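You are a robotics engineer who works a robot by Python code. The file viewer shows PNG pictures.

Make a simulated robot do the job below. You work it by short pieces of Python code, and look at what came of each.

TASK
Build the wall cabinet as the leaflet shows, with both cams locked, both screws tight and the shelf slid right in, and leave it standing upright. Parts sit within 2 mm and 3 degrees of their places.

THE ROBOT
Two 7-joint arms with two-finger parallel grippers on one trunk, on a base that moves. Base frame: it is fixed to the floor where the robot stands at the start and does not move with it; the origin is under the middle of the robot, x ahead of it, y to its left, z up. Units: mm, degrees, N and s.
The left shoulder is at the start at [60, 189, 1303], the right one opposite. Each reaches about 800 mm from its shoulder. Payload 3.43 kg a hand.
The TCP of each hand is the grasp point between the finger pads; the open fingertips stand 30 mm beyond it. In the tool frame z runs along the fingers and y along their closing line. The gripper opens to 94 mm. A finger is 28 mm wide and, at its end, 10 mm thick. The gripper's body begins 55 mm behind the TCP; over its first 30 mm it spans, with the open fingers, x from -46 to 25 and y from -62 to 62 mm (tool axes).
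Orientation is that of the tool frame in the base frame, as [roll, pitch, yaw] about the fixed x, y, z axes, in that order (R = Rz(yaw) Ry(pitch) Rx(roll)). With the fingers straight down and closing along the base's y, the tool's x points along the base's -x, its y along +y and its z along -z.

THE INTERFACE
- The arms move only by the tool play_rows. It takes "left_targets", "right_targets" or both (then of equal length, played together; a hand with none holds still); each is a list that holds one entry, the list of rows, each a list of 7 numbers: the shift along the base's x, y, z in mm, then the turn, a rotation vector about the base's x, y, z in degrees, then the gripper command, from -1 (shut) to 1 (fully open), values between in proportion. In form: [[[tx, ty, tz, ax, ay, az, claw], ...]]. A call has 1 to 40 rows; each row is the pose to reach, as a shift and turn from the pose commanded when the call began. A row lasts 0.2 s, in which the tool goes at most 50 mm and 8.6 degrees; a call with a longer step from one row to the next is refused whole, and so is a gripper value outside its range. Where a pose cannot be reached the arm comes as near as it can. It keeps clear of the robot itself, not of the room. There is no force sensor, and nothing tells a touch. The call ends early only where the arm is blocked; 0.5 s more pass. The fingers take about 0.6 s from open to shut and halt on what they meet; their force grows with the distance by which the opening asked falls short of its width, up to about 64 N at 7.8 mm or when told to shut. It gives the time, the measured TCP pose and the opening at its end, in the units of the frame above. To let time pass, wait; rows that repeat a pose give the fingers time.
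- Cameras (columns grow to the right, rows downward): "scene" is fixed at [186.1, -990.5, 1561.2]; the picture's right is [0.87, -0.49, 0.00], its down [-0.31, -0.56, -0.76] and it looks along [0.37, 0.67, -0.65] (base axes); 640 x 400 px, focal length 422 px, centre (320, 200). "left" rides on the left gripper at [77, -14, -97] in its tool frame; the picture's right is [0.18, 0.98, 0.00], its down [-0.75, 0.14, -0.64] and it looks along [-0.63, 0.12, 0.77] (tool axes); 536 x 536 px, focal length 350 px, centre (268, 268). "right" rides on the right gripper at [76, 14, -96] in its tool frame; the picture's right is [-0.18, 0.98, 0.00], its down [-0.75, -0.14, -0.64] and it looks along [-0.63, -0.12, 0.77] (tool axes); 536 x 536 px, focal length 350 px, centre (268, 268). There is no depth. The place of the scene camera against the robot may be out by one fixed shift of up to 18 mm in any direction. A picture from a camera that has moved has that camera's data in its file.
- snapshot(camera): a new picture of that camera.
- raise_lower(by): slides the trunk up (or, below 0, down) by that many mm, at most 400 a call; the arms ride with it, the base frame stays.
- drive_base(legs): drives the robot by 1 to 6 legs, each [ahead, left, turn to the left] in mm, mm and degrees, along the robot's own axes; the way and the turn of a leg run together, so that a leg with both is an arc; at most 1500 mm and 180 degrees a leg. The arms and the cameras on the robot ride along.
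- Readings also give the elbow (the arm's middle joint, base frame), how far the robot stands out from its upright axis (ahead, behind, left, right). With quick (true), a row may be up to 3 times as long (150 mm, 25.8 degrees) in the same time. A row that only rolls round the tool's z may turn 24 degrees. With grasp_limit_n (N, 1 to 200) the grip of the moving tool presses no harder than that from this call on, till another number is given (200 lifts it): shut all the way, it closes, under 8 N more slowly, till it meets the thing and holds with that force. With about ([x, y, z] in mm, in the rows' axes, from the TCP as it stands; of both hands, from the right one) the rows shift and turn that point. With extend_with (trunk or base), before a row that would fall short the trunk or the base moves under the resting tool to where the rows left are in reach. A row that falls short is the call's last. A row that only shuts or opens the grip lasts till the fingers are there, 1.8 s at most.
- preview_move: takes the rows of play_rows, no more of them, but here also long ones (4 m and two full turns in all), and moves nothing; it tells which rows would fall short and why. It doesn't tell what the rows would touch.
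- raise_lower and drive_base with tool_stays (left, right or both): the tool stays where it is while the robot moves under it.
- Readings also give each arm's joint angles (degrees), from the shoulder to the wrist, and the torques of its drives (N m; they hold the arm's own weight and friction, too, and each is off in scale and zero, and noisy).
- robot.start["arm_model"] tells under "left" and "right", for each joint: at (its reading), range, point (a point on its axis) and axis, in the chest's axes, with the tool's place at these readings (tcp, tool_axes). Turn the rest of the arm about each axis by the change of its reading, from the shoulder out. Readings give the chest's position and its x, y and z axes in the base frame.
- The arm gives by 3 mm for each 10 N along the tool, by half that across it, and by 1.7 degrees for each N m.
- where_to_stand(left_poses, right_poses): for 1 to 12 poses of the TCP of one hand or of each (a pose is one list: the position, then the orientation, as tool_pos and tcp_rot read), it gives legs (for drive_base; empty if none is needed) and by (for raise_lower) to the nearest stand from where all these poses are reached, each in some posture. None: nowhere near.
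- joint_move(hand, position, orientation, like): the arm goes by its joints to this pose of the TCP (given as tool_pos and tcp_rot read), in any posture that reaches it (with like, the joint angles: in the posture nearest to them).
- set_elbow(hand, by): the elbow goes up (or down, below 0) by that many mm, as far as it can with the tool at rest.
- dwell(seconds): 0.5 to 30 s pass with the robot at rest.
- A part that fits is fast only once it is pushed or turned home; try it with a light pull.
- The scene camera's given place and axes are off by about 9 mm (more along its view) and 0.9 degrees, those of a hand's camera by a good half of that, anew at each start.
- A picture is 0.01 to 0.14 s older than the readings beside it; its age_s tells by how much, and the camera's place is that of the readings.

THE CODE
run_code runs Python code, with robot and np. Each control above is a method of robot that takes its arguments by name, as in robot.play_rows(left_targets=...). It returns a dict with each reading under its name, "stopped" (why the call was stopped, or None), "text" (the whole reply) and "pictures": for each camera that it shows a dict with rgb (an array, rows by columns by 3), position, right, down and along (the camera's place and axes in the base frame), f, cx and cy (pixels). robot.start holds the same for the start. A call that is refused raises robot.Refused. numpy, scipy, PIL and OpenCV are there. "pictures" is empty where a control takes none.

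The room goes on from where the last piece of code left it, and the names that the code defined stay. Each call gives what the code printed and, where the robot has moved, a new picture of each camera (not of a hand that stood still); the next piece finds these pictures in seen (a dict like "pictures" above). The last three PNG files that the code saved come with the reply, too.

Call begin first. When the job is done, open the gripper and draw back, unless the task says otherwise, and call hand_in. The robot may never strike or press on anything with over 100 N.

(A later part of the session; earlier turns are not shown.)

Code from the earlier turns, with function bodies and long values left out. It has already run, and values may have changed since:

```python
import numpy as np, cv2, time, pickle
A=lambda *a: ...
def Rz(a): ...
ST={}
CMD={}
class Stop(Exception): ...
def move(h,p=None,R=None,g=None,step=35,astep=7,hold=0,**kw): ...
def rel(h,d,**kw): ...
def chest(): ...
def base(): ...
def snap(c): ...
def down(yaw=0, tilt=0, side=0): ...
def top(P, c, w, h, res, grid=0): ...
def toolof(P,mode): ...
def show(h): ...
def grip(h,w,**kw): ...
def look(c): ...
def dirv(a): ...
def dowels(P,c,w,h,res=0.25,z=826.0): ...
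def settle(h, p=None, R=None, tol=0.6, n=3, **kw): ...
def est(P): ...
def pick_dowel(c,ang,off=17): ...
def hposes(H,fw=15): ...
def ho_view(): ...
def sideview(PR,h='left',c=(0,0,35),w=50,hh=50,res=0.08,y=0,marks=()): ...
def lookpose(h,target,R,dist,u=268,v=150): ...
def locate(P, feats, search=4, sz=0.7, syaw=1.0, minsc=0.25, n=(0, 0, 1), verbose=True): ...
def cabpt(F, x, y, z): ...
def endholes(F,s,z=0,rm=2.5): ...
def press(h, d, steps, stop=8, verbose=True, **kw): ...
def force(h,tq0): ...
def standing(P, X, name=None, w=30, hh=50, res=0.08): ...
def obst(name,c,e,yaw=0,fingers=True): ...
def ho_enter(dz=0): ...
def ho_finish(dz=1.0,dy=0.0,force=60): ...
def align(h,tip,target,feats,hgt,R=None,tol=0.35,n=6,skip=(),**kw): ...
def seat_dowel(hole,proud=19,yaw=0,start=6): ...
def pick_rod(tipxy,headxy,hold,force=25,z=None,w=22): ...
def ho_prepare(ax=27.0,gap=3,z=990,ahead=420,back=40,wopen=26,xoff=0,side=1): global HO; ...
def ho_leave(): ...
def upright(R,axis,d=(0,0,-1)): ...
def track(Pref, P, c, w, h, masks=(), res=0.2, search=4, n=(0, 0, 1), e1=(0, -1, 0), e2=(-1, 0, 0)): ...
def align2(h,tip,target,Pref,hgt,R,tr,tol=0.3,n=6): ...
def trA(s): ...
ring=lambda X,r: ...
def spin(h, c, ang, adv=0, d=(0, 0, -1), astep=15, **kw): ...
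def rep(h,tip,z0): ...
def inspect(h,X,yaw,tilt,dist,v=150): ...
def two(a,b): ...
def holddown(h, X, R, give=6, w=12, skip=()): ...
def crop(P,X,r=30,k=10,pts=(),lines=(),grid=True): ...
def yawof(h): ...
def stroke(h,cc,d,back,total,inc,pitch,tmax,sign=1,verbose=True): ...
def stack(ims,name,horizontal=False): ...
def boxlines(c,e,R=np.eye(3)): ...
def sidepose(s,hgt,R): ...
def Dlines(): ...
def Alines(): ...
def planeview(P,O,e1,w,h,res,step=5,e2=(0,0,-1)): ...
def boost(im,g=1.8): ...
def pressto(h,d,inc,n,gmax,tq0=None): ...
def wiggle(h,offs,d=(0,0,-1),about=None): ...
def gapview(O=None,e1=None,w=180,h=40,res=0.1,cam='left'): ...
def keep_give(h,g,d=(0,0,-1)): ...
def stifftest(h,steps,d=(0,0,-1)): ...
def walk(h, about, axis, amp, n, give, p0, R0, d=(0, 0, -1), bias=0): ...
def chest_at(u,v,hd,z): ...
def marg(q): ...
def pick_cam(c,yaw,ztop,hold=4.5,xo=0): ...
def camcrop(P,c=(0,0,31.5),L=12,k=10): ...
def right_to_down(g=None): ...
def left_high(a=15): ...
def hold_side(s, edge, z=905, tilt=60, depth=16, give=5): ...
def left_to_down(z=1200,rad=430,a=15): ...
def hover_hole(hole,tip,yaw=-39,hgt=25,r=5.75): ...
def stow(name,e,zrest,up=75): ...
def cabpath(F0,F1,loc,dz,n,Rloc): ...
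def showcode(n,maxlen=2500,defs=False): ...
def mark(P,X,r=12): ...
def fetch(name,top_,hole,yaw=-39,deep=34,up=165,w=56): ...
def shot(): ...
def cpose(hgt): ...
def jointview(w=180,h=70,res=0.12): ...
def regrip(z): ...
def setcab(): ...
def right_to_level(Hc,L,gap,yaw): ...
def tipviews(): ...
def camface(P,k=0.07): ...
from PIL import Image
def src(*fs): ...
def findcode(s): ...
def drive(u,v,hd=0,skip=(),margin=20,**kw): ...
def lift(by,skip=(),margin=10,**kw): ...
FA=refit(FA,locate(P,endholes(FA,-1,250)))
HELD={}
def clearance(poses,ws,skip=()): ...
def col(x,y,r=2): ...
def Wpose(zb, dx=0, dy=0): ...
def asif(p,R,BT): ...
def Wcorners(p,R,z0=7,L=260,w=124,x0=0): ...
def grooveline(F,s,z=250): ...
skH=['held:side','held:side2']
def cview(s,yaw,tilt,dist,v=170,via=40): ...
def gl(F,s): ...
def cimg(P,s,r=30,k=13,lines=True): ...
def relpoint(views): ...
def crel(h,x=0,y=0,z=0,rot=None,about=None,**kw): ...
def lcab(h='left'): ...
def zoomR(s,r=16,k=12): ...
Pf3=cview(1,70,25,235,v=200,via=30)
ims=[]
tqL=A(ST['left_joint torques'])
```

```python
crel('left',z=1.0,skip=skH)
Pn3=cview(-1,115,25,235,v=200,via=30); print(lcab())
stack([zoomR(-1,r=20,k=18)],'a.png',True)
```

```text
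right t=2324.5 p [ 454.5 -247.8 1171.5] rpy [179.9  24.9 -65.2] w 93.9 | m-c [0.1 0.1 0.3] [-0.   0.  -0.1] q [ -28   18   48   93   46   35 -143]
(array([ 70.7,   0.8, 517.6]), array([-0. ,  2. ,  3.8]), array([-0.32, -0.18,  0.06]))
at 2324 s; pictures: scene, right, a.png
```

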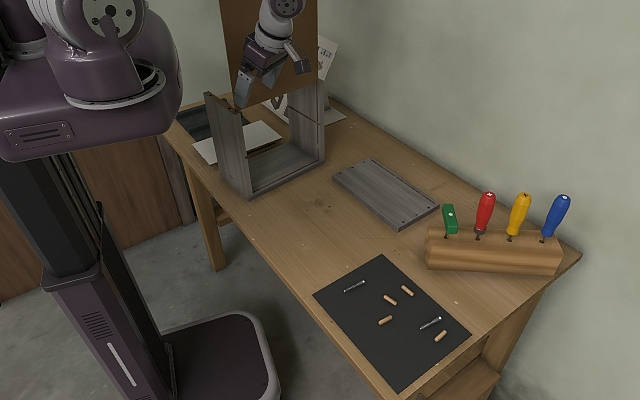

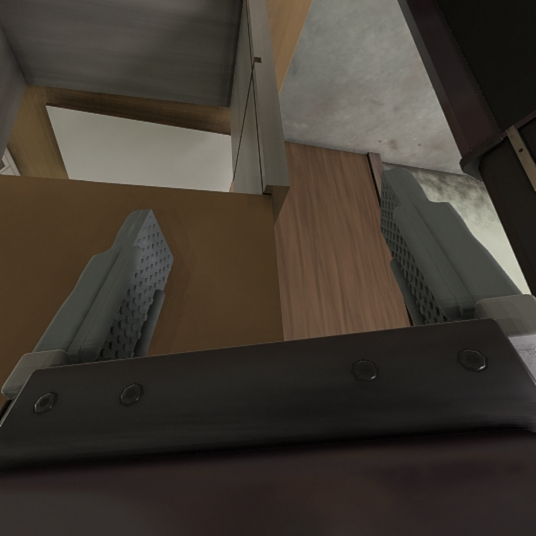

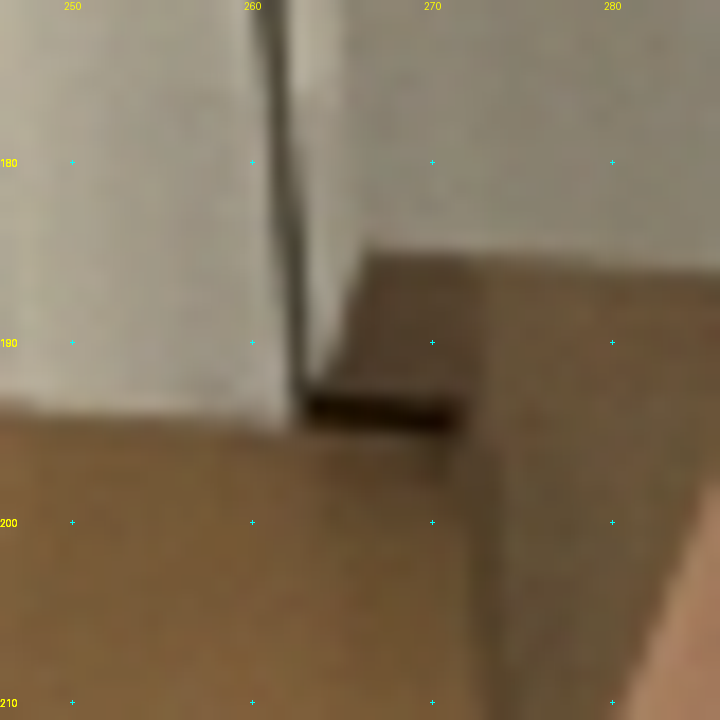

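```python
ims=[]
crel('left',z=2.0,rot=(-0.6,0,0),about=(124,0,267),skip=skH); print(lcab()); ims.append(zoomR(-1))
crel('left',y=1.0,rot=(0,0,0.38),about=(124,0,267),skip=skH); print(lcab()); ims.append(zoomR(-1)); tqL=A(ST['left_joint torques'])
for i in range(3):
    crel('left',z=-1.5,rot=(0.2,0,0),about=(124,0,267),skip=skH); r=lcab(); print(r,force('left',tqL).round(0)); ims.append(zoomR(-1))
    if r[1][2]>3: break
stack(ims,'a.png',True)
```

```text
(array([ 70.4,   2.1, 517.3]), array([-0.4,  0.4,  0.3]), array([ 0.2 , -0.04, -0.01]))
(array([ 71.3,   3.3, 516.5]), array([-0.3,  0.6, -0.5]), array([ 0.09, -0.02,  0.18]))
(array([ 71.4,   3.3, 515.5]), array([-0.1,  1.5,  0.4]), array([-0.17, -0.1 ,  0.14])) [ 1.  0. -2.]
(array([ 72.5,   0.9, 514. ]), array([1. , 0.1, 0.9]), array([ 0.23, -0.03,  0.23])) [ 1. -0. -1.]
(array([ 71.9,   0.7, 512. ]), array([0.3, 0.8, 0.7]), array([-0.01, -0.27,  0.11])) [ 1. -1. -1.]
at 2328 s; pictures: scene, left, a.png
```

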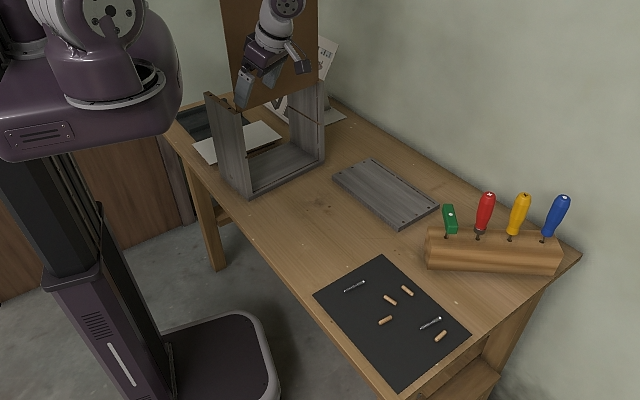

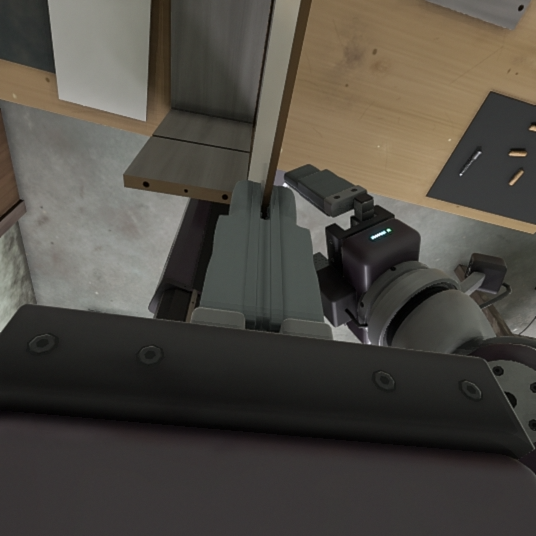

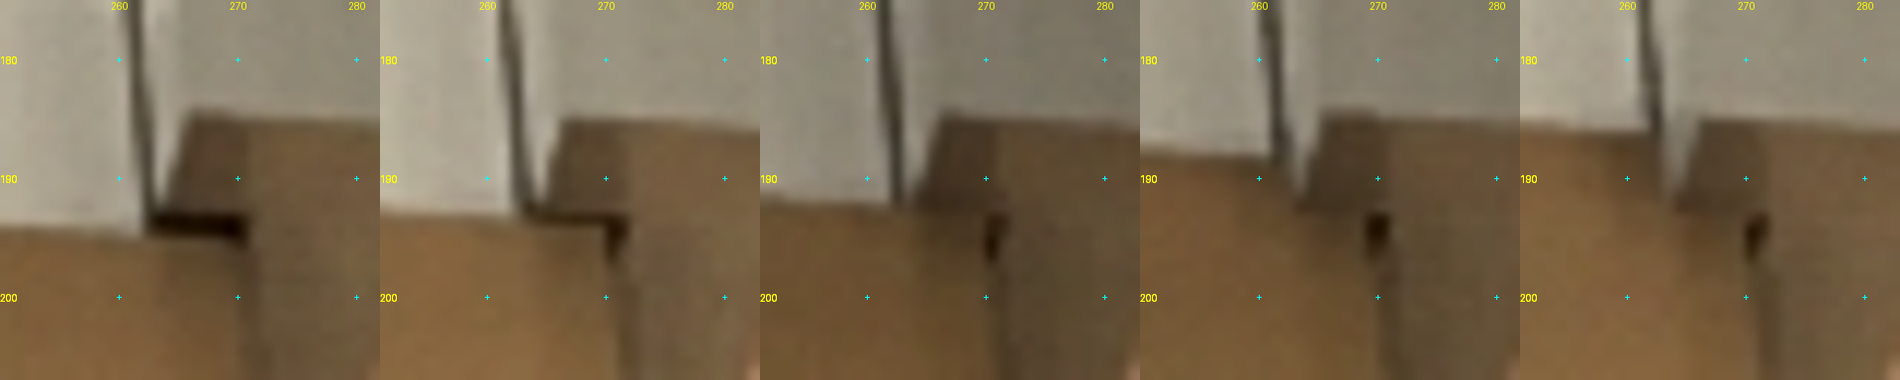

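```python
def slide(steps,gmax=4.5):
    for s in steps:
        crel('left',z=-s,skip=skH+['held:A','held:table'],step=6); r=lcab(); print(*r,force('left',tqL).round(0),'q6',ST['left_joint angles'][5],'chest %.0f'%chest()[0][2])
        if r[1][2]>gmax: return False
    return True
ok=slide([5,8,12,15])
move('right',A(540,-350,1100),down(80,25),quiet=True); show('right')
if ok: ok=slide([15,15,15,15,8,8,8,8,12])
```

```text
[ 71.    0.7 506.8] [-0.6  0.8  0.6] [ 0.05 -0.27  0.12] [ 0. -1. -1.] q6 46.1 chest 1416
[ 70.6   0.9 498.7] [-0.9  1.   0.5] [-0.04 -0.19  0.11] [ 1. -0. -0.] q6 44.7 chest 1416
[ 72.   -0.3 488.1] [ 0.4 -0.2  1.8] [ 0.07 -0.15  0.13] [ 0. -0. -1.] q6 42.3 chest 1416
[ 71.5   0.7 472.4] [-0.1  0.8  1.2] [-0.02 -0.28  0.18] [ 1. -1. -3.] q6 39.4 chest 1416
right t=2332.4 p [ 539.  -350.  1099.6] rpy [-179.9   25.1  -99.7] w 93.9 | m-c [-0.3 -0.  -0.1] [ 0.  -0.   0.1] q [ -10   34   51   78   60   29 -142]
[ 71.8   0.3 457. ] [0.2 0.4 0.8] [-0.01 -0.26  0.18] [ 1. -1. -2.] q6 35.8 chest 1418
[ 71.5  -0.1 441.7] [-0.1  0.1  0.5] [ 0.11 -0.13  0.12] [-0. -1. -1.] q6 32.9 chest 1418
[ 72.4   0.3 427.2] [0.8 0.4 0.9] [ 0.12 -0.11  0.13] [-1. -1. -0.] q6 30.3 chest 1419
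[ 72.2  -0.3 412.3] [ 0.6 -0.2  1.1] [ 0.14 -0.14  0.2 ] [-1. -2. -1.] q6 27.6 chest 1419
[ 71.6  -0.3 404.1] [ 0.  -0.2  0.9] [ 0.25 -0.15  0.15] [-0. -1. -1.] q6 26.1 chest 1418
[ 71.9  -0.6 395.7] [ 0.3 -0.4  0.5] [ 0.14 -0.15  0.14] [-1. -1.  1.] q6 24.7 chest 1418
[ 71.7   0.5 388.2] [0.1 0.7 0.9] [-0.02 -0.15  0.14] [-1. -1.  1.] q6 23.6 chest 1418
[ 70.9   0.1 379.2] [-0.7  0.3 -0. ] [ 0.04 -0.26  0.15] [-0.  1.  2.] q6 22.0 chest 1418
[ 72.2   0.6 367.6] [0.6 0.7 0.4] [-0.11 -0.02  0.16] [ 1. -0.  2.] q6 20.6 chest 1418
at 2340 s; pictures: scene, right, left
```

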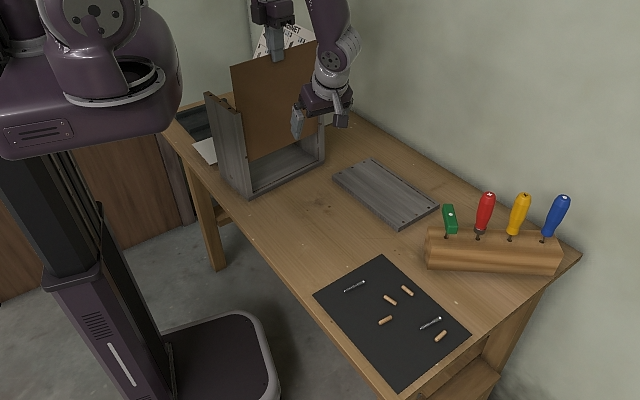

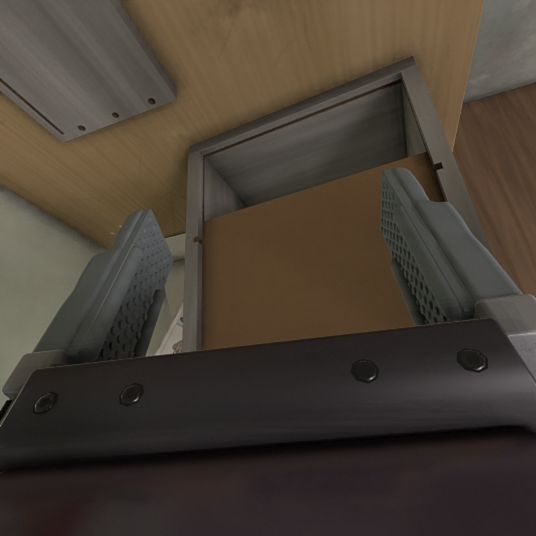

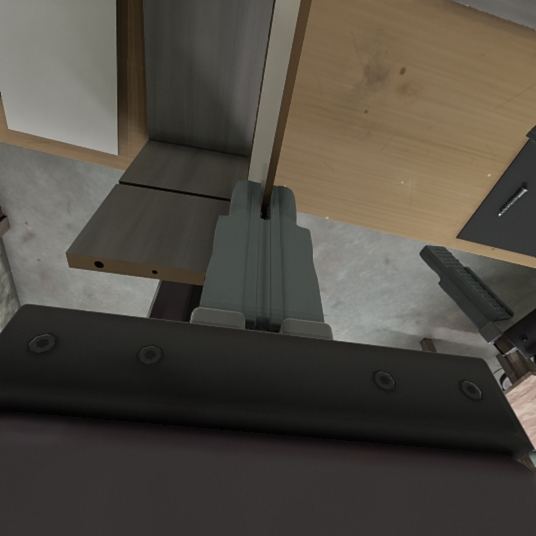

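```python
ok=slide([20,20,20,20,12,5,3,3,3,3,3,3],gmax=5.5); print(ok)
P=est(look('right')); stack([Image.fromarray(P['rgb']).crop((150,30,470,230)).resize((1600,1000),Image.BICUBIC)],'a.png')
```

```text
[ 71.6   0.7 347.8] [-0.   0.8  0.6] [ 0.03 -0.28  0.15] [1. 1. 2.] q6 17.2 chest 1419
[ 70.9   2.  327.6] [-0.7  2.1  0.4] [ 0.   -0.27  0.16] [0. 1. 4.] q6 14.3 chest 1418
[ 71.8   1.  308.6] [0.2 1.1 1.3] [ 0.15 -0.22  0.24] [-1.  2.  3.] q6 11.6 chest 1420
[ 71.4   0.4 287.7] [-0.2  0.5  0.5] [ 0.16 -0.36  0.14] [-1.  1.  6.] q6 9.0 chest 1420
[ 71.8   0.4 275.8] [0.3 0.6 0.5] [ 0.17 -0.33  0.14] [-1.  2.  6.] q6 7.7 chest 1420
[ 70.9   0.6 270.3] [-0.7  0.8  0. ] [ 0.13 -0.35  0.17] [-2.  2.  8.] q6 7.1 chest 1420
[ 71.3   0.4 268.3] [-0.3  0.6  1.1] [ 0.16 -0.28  0.25] [-1.  0.  6.] q6 7.0 chest 1419
[ 72.2   1.6 265. ] [0.6 1.8 0.8] [ 0.13 -0.28  0.28] [-2. -1.  7.] q6 6.7 chest 1420
[ 72.2   1.5 264.8] [0.7 1.6 3.5] [ 0.22 -0.28  0.28] [-2. -1.  0.] q6 6.6 chest 1420
[ 72.2   1.5 264.7] [0.7 1.6 6.5] [ 0.22 -0.29  0.28] [-1.  0. -8.] q6 6.8 chest 1420
False
at 2348 s; pictures: scene, left, a.png
```

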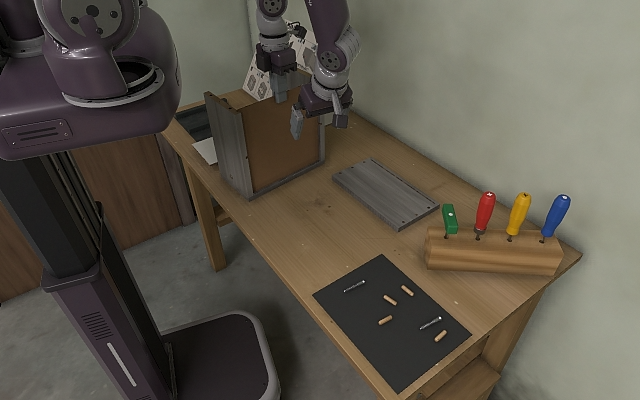

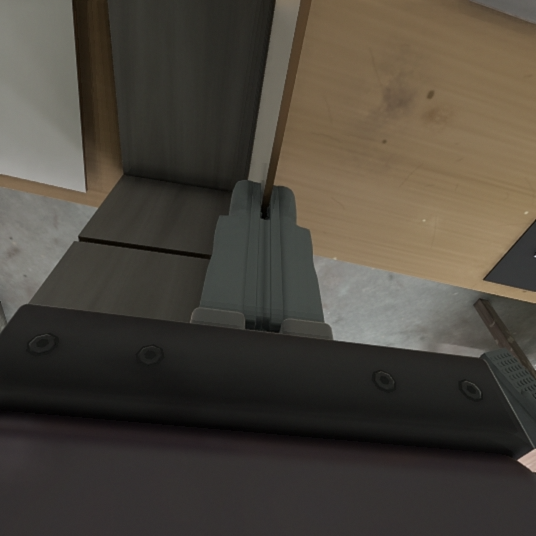

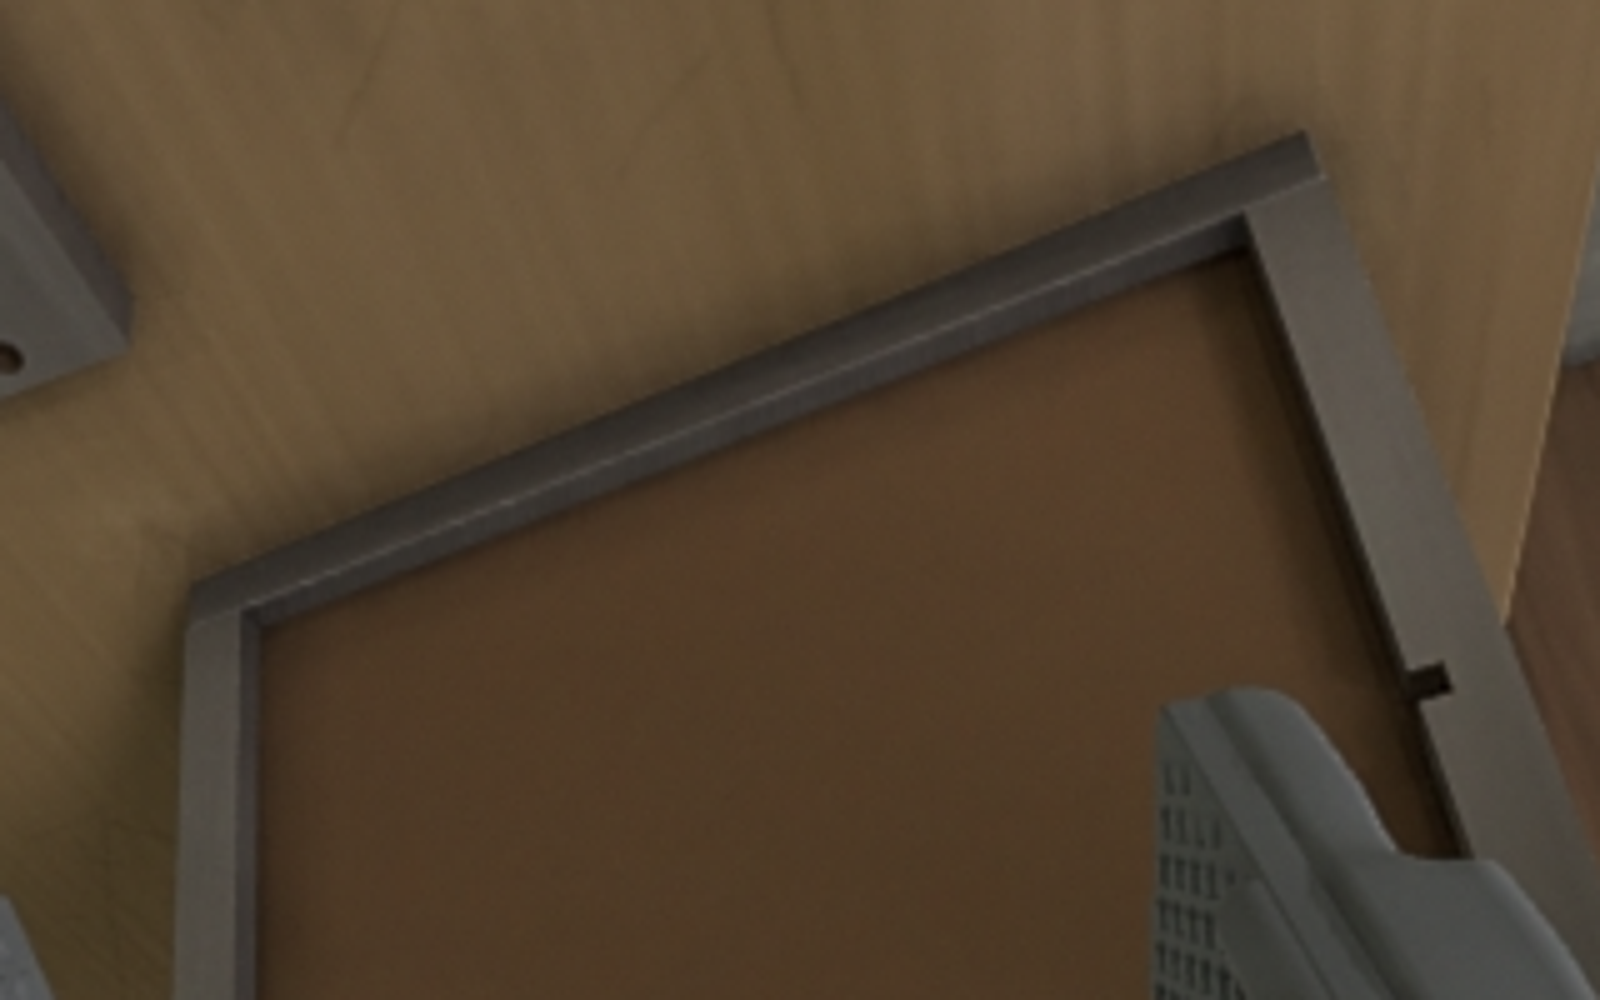

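```python
crel('left',z=6,skip=skH+['held:A','held:table']); grip('left',24,skip=skH+['held:A','held:table']); HELD.pop('left')
rel('left',[0,0,45],quiet=True,step=10); rel('left',[0,0,70],quiet=True)
obst('back',cabpt(FA,70,0,127),(1.5,124,128),FA[2])
def cview2(s,yaw,tilt,dist,v=235):
    X=cabpt(FA,70,s*122,252); R=down(yaw,tilt); p=lookpose('right',X,R,dist,v=v)
    move('right',p+A(0,-30,0),R,quiet=True); P=est(settle('right',p,R,n=1,step=15)); show('right'); return P
Pa=cview2(1,80,38,215); Pb=cview2(-1,95,42,215)
stack([boost(planeview(P,cabpt(FA,71.5,s*120,250),-dirv(FA[2]+90)*-1,50,30,0.06)) for P,s in ((Pb,-1),(Pa,1))],'a.png',True)
```

```text
right t=2355.3 p [ 650.4 -236.2 1123.4] rpy [-180.    37.9 -100.1] w 93.9 | m-c [ 0.   0.6 -0.3] [-0.  0. -0.] q [ -21   52   36   58   62   42 -126]
right t=2358.7 p [ 427.7 -260.6 1120.9] rpy [179.9  42.  -84.9] w 93.9 | m-c [-0.1  0.1  0.9] [-0.   0.   0.1] q [ -16   19   70   84   78   43 -170]
at 2359 s; pictures: scene, right, left, a.png
```

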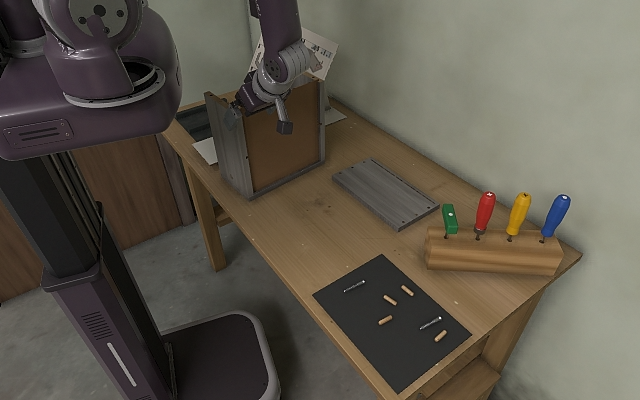

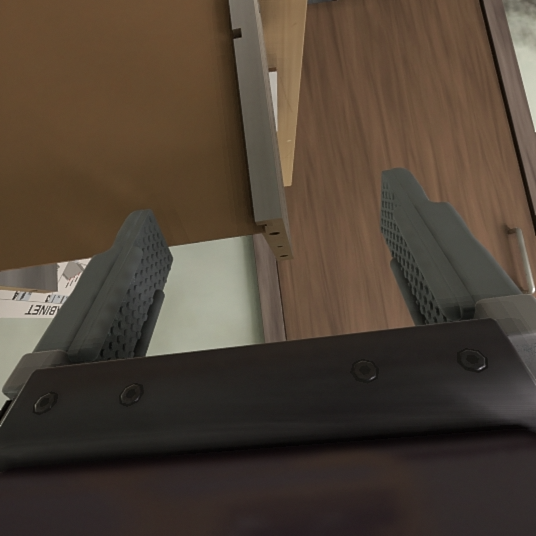

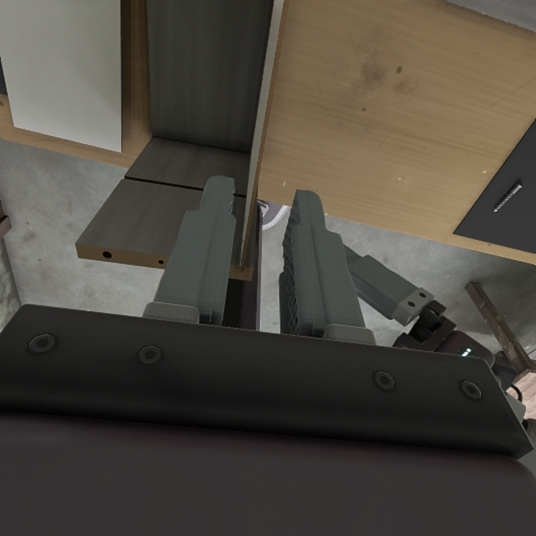

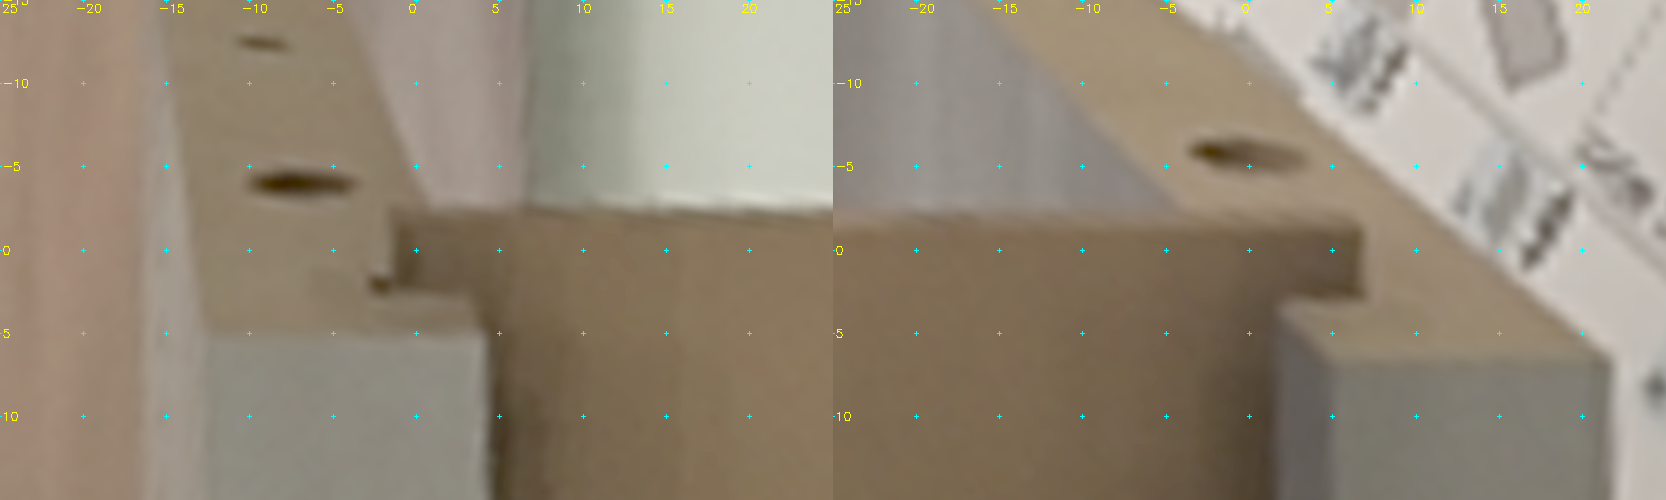

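```python
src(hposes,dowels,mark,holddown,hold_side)
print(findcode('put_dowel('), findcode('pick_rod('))
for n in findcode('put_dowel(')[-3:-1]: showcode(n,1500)
print({k:(v if not isinstance(v,np.ndarray) else v.round(2)) for k,v in HO.items()})
```

```text
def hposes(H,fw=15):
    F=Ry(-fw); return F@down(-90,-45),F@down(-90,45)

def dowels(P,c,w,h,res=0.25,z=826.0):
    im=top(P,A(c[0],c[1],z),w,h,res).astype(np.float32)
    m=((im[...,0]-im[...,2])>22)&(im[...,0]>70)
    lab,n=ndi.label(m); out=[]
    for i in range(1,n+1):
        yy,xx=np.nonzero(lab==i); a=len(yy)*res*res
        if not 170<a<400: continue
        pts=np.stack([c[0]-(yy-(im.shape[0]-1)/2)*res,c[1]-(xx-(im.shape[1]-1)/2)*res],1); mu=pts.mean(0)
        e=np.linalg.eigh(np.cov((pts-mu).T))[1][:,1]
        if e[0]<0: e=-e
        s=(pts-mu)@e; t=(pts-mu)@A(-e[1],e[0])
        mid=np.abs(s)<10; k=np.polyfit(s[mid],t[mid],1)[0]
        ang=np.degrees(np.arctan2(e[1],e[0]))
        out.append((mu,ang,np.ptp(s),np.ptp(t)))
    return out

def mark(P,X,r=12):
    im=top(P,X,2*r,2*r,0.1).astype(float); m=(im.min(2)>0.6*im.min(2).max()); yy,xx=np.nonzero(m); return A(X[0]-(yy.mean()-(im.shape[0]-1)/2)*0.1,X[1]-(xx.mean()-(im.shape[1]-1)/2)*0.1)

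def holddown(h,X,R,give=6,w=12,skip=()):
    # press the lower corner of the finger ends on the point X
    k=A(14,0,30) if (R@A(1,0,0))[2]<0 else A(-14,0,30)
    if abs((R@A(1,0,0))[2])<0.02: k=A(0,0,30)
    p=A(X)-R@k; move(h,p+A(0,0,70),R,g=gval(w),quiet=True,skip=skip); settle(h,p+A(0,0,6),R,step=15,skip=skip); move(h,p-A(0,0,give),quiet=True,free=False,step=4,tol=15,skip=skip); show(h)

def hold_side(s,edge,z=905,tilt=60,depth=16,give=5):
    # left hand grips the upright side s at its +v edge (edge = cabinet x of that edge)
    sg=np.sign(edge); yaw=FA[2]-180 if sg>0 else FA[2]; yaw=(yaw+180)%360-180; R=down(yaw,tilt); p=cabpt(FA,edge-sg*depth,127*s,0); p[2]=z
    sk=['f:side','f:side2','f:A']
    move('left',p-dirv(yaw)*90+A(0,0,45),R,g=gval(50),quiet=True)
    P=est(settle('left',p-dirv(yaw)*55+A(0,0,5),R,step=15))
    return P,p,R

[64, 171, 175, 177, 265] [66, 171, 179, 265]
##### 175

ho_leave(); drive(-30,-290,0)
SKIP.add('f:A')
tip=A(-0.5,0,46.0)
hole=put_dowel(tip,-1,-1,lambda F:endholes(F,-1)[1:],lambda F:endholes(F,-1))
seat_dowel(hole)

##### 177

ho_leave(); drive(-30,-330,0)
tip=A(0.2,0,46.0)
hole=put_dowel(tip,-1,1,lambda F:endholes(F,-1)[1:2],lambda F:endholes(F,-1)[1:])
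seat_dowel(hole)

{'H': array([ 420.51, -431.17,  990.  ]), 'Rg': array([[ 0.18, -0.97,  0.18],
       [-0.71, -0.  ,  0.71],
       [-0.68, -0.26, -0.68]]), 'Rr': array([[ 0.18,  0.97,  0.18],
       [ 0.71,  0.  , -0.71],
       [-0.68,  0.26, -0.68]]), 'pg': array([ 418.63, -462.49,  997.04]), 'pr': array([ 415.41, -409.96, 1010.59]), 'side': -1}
at 2359 s; pictures: none, as the robot has not moved
```

```python
move('right',A(480,-380,1170),down(40,10),quiet=True); move('right',A(520,-470,1170),down(0),quiet=True); show('right')
move('left',A(560,-150,1210),down(-100),quiet=True); move('left',A(560,-130,1210),down(-15),quiet=True); show('left')
def to_mat2(bu=30,bv=-450,cz=1300):
    b=base(); c=chest()[0][2]
    def rp(x,y,z): return A(b[0],b[1],0)+Rz(b[2])@A(x,y,z)
    move('left',rp(420,170,max(CMD['left'][0][2],c-150)),down(b[2]),quiet=True)
    move('right',rp(420,-170,c-250),down(b[2]),quiet=True)
    drive(bu,bv,0); lift(cz-chest()[0][2])
to_mat2()
P0,P1,P2=pick_dowel((456.2,-684.3),-6.3)
ho_prepare(); i1=ho_enter(); ho_finish(); PL,PR=ho_view()
stack([i1,sideview(PR),sideview(PR,y=-13)],'a.png',True)
```

```text
right t=2363.5 p [ 520.7 -470.8 1168.4] rpy [180.    0.1 180. ] w 93.9 | m-c [ 0.2 -0.2 -0.5] [-0. -0. -0.] q [ -5  50 -13 124   0  18 -11]
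left t=2369.2 p [ 559.8 -128.2 1211.3] rpy [179.9   0.  164.8] w 23.9 | m-c [-0.1  0.5  0.4] [ 0.  -0.  -0.1] q [ -2  14  32 112   0  22   2]
base [  33.52 -448.48   -0.2 ] None stands out [466.0, 262.0, 261.0, 267.0]
chest [  32.82 -446.08 1300.9 ] None
[(array([ 455.15, -684.55]), np.float64(-6.26290780061864), np.float64(32.67449896929722), np.float64(8.358333205727071))]
width 6.5 [-1.46 -0.42  0.09]
width 6.5
left width 5.9
left width after 5.9
at 2407 s; pictures: scene, right, left, a.png
```

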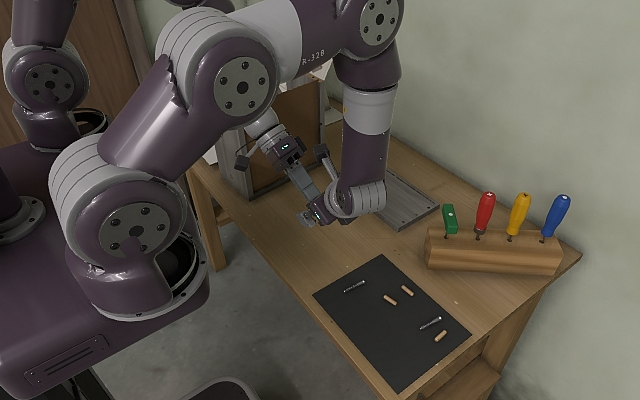

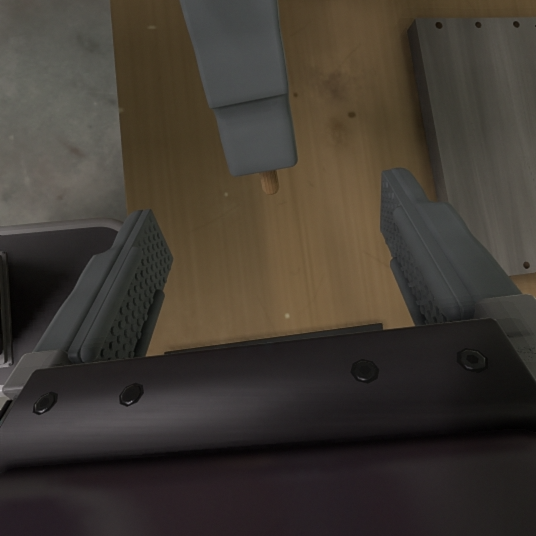

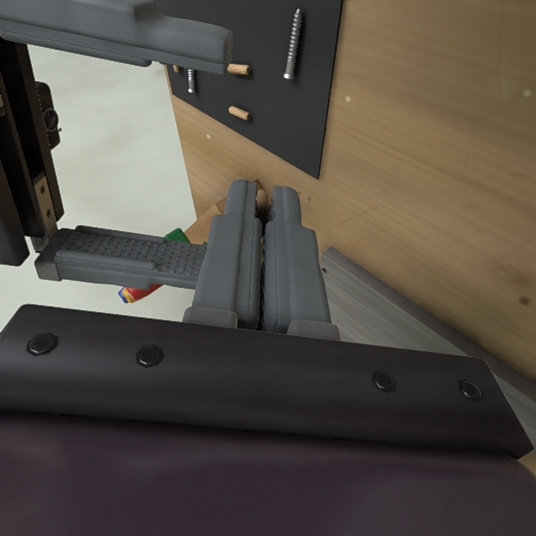

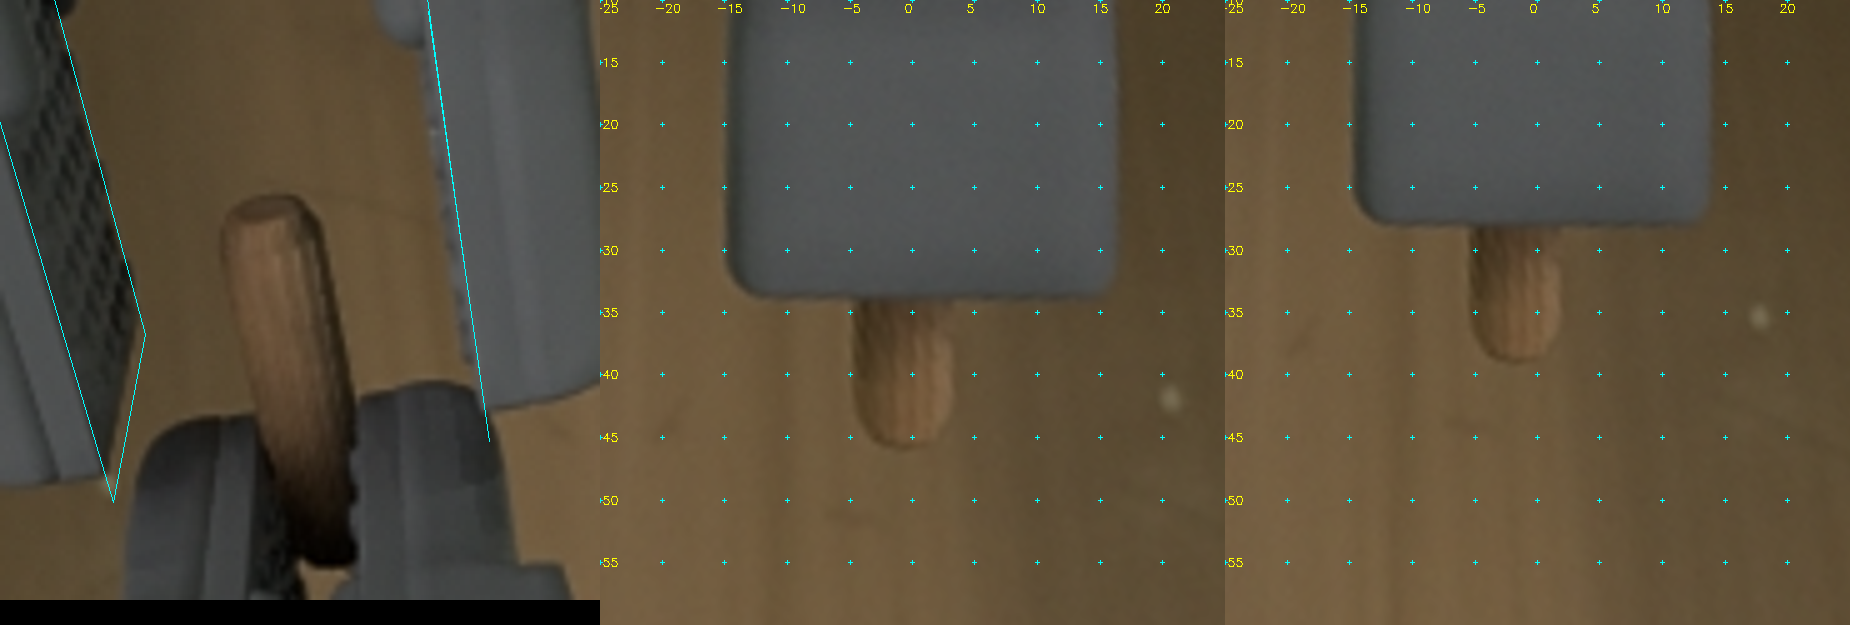

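```python
def ho_leave2(z=1075,cz=1405):
    move('left',CMD['left'][0]+A(0,35,35),quiet=True,skip=['fingers'])
    move('right',CMD['right'][0]+A(0,-60,0),down(-20*HO.get('side',1),0),quiet=True,skip=['fingers'])
    b=base(); move('left',[b[0]+400,b[1]+130,z],down(0),quiet=True)
    lift(cz-chest()[0][2])
    move('right',[b[0]+400,b[1]-300,1150],down(0),quiet=True)
ho_leave2()
drive(40,-330,0)
tip=A(-0.4,0,45.5); ZT=250.0
def top_hover(tip,s,a,idx,hover=20):
    global FA,ZT
    yaw=FA[2]+90; R=down(yaw); hole=cabpt(FA,45*a,127*s,ZT)
    move('left',A(hole[0],hole[1],CMD['left'][0][2])+dirv(yaw)*15,R,quiet=True)
    P=est(settle('left',hole+dirv(yaw)*15+A(0,0,tip[2]+hover),R,step=15)); fs=endholes(FA,s,ZT)
    T=locate(P,[fs[i] for i in idx],search=6,syaw=0.5,sz=2.0); dz=(T(hole)-hole)[2]; 
    c=T(cabpt(FA,0,127*s,ZT)); e=T(cabpt(FA,100,127*s,ZT))-c; yw=np.degrees(np.arctan2(e[1],e[0])); o=c-dirv(yw+90)*127*s
    FA=A(o[0],o[1],yw); ZT+=dz; print('FA',FA,'ZT',ZT); show('left')
    return P
P=top_hover(tip,-1,1,(0,1,2))
stack([top(P,cabpt(FA,5,-127,ZT),170,50,0.12,10)],'a.png')
```

```text
chest [  34.63 -447.71 1404.7 ] None
base [  39.59 -330.23    0.  ] None stands out [448.0, 260.0, 267.0, 359.0]
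locate n=3 shift [ 1.76 -0.69 -1.2 ] yaw -0.01 res px 0.20 sc [1.13, 1.31, 1.18]
FA [ 546.31 -100.4   -85.83] ZT 248.79958837633922
left t=2421.3 p [ 436.3 -152.9 1150.8] rpy [ 180.     0.2 -175.9] w 5.9 | m-c [ 0.1 -0.1 -0.3] [ 0.  -0.1 -0. ] q [ -2  35  14 116   0  14   6]
at 2421 s; pictures: scene, right, left, a.png
```

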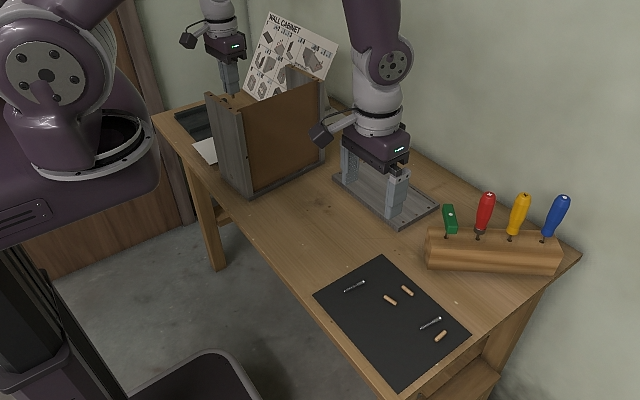

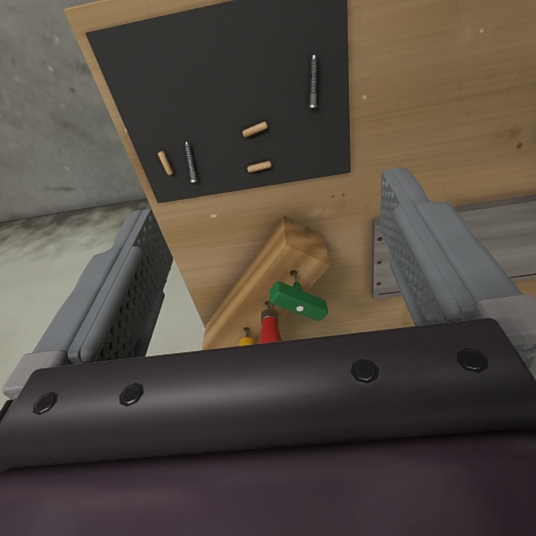

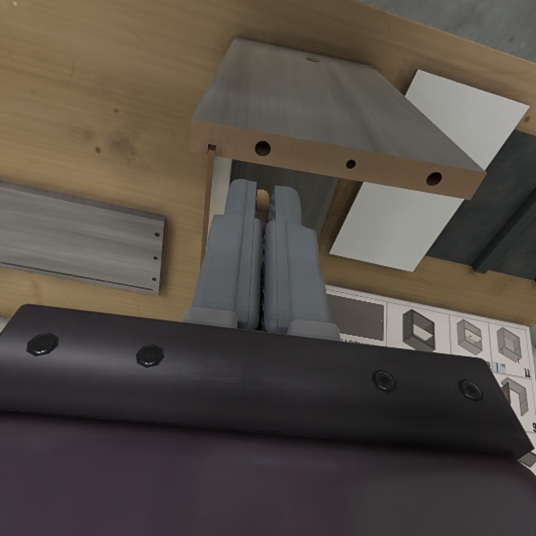

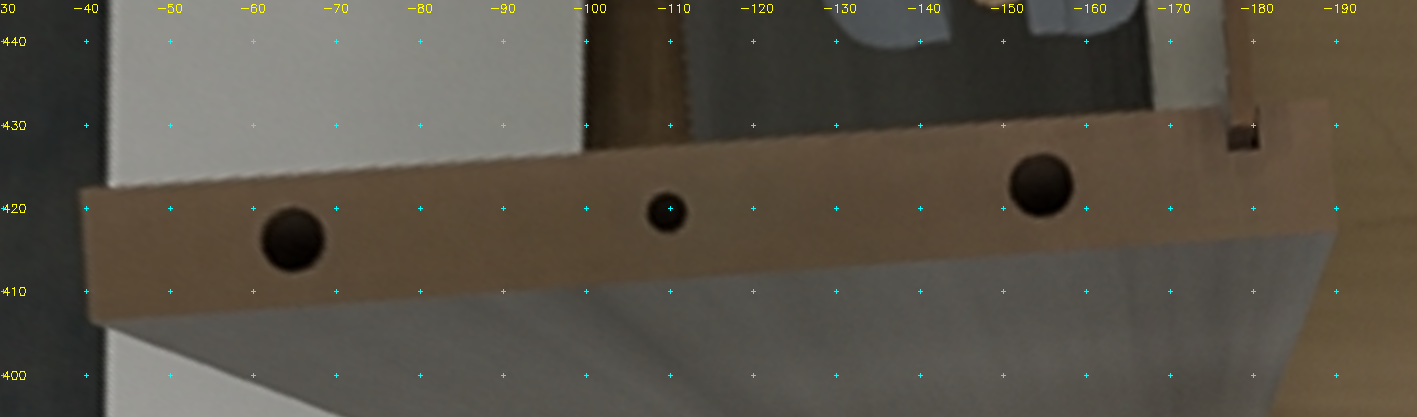

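```python
skT=['f:side','f:side2','f:back']
def top_insert(tip,s,a,idx):
    yaw=FA[2]+90; R=down(yaw); hole=cabpt(FA,45*a,127*s,ZT); fs=endholes(FA,s,ZT)
    P,T,e=align('left',tip,hole,[fs[i] for i in idx],2.5,R,syaw=0.15,sz=0.5,skip=skT)
    log=press('left',(0,0,-1),[3,6,9],stop=4.6,skip=skT)
    if log[-1][1]<4.5: raise Stop('dowel did not enter')
    log2=press('left',(0,0,-1),[4,8,11,14,16],stop=9,skip=skT)
    m=toolof(snap('left'),'avg')[0]; print('tip depth about',hole[2]-(m[2]-tip[2]))
    move('left',[CMD['left'][0][0],CMD['left'][0][1],m[2]],quiet=True,free=False,tol=30,step=5,skip=skT); grip('left',26,skip=skT); rel('left',[0,0,35],quiet=True,skip=skT)
    return hole
hole=top_insert(tip,-1,1,(0,1))
P=est(settle('left',hole+dirv(FA[2]+90)*25+A(0,0,75),n=1))
stack([standing(P,hole)],'a.png')
```

```text
locate n=2 shift [-1.46  0.55  0.36] yaw -0.04 res px 0.11 sc [1.17, 1.22]
  err [-0.46 -0.24 -1.37]
  err [ 0.19 -0.96  0.38]
  err [ 0.59 -0.04 -0.37]
  err [ 0.49 -0.08 -0.27]
  err [-0.77  0.11 -0.18]
  err [0.19 0.59 0.31]
  cmd 3.0 real 3.2 give -0.2 lat [0.  0.9 0. ] F [ 0. -1. -1.]
  cmd 6.0 real 5.3 give 0.7 lat [-0.   0.4  0. ] F [ 0. -2. -5.]
  cmd 9.0 real 6.6 give 2.4 lat [ 0.5 -0.4  0. ] F [-0. -2. -8.]
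  cmd 4.0 real 1.0 give 3.0 lat [-0.6 -0.3  0. ] F [-0.  1. -3.]
  cmd 8.0 real 3.3 give 4.7 lat [ 0.3 -0.   0. ] F [ 1.  1. -8.]
  cmd 11.0 real 5.8 give 5.2 lat [0.5 0.6 0. ] F [  2.   1. -15.]
  cmd 14.0 real 6.6 give 7.4 lat [ 0.3 -0.3  0. ] F [  2.   1. -18.]
  cmd 16.0 real 8.1 give 7.9 lat [-0.   0.4  0. ] F [  0.   3. -18.]
tip depth about 14.385216480611234
at 2432 s; pictures: scene, left, a.png
```

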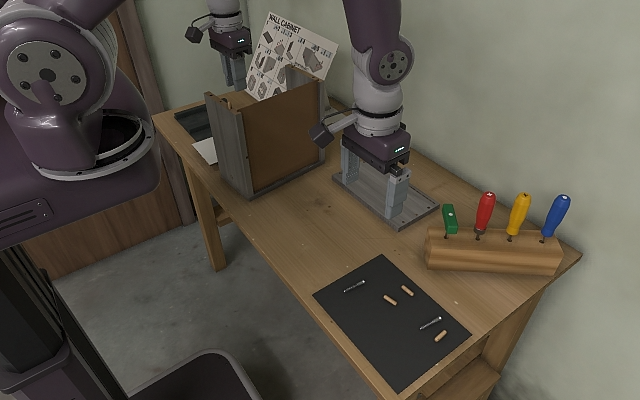

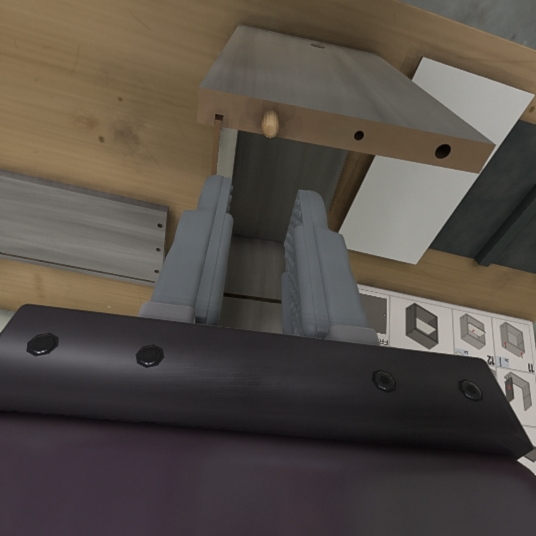

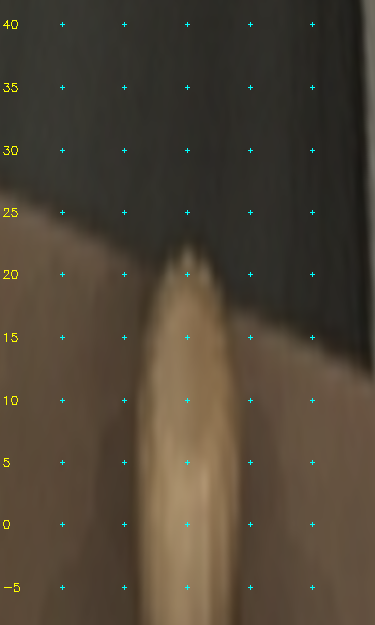

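```python
def top_seat(hole,start=22,gmax=16):
    yaw=FA[2]+90; grip('left',0,grasp_limit_n=60,skip=skT); settle('left',hole+A(0,0,30+start),down(yaw),step=8,skip=skT)
    tq0=A(ST['left_joint torques']); c0=CMD['left'][0].copy(); hs=[]
    for s in (6,11,15,18,20,21.5,23,24.5,26,27,28,29,30):
        move('left',c0-A(0,0,s),quiet=True,free=False,tol=40,step=3,skip=skT); m=toolof(snap('left'),'avg')[0]; g=m[2]-CMD['left'][0][2]; hs.append(m[2]-30-hole[2])
        print('  proud %.1f give %.1f'%(hs[-1],g),force('left',tq0).round(0))
        if g>gmax: break
    move('left',hole+A(0,0,75),step=8,quiet=True,skip=skT)
top_seat(hole)
```

```text
proud 15.8 give -0.0 [0. 1. 1.]
  proud 15.3 give 4.4 [  2.   0. -12.]
  proud 15.7 give 8.9 [  3.  -1. -25.]
  proud 14.6 give 10.7 [  4.  -2. -30.]
  proud 13.3 give 11.5 [  3.  -2. -31.]
  proud 12.9 give 12.5 [  3.  -2. -32.]
  proud 12.1 give 13.3 [  3.  -2. -34.]
  proud 10.4 give 13.0 [  3.  -2. -37.]
  proud 10.5 give 14.6 [  3.  -3. -39.]
  proud 10.1 give 15.2 [  2.  -1. -39.]
  proud 9.0 give 15.2 [  1.  -4. -41.]
  proud 9.0 give 16.2 [  1.  -3. -41.]
at 2442 s; pictures: scene, left
```

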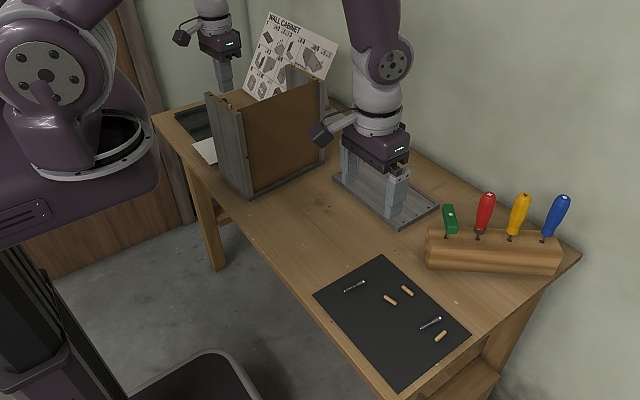

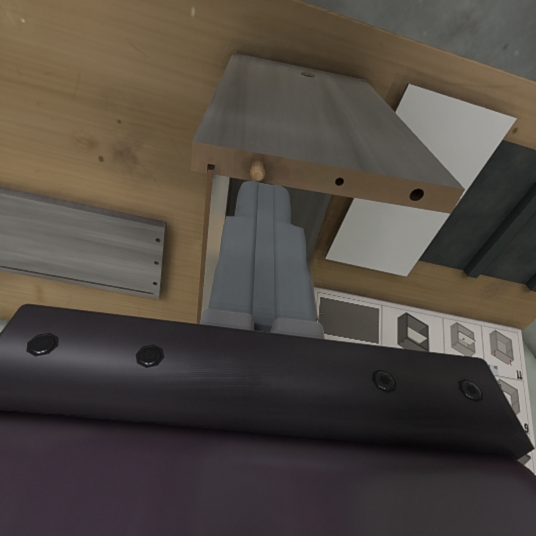

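```python
P=est(settle('left',hole+dirv(FA[2]+90)*25+A(0,0,80),n=1)); fs=endholes(FA,-1,ZT); T=locate(P,fs[:2],search=6,syaw=1,sz=1)
move('left',A(470,-60,1190),quiet=True)
move('right',A(480,-420,1170),down(40,10),quiet=True)
X=cabpt(FA,45,-127,255); R=down(60,42); p=lookpose('right',X,R,215,v=235); move('right',p+A(0,-40,10),R,quiet=True); Pd=est(settle('right',p,R,n=1)); show('right')
stack([boost(standing(Pd,cabpt(FA,45,-127,ZT),w=50,hh=30,res=0.05))],'a.png')
```

```text
locate n=2 shift [-0.64 -0.07  0.11] yaw 0.04 res px 0.01 sc [1.22, 1.32]
right t=2448.3 p [ 374.7 -221.5 1119.6] rpy [ 179.5   42.  -120.5] w 93.9 | m-c [-0.3  0.2 -0.7] [ 0.1  0.1 -0.1] q [ -40    2   90   72  150   27 -167]
at 2448 s; pictures: scene, right, left, a.png
```

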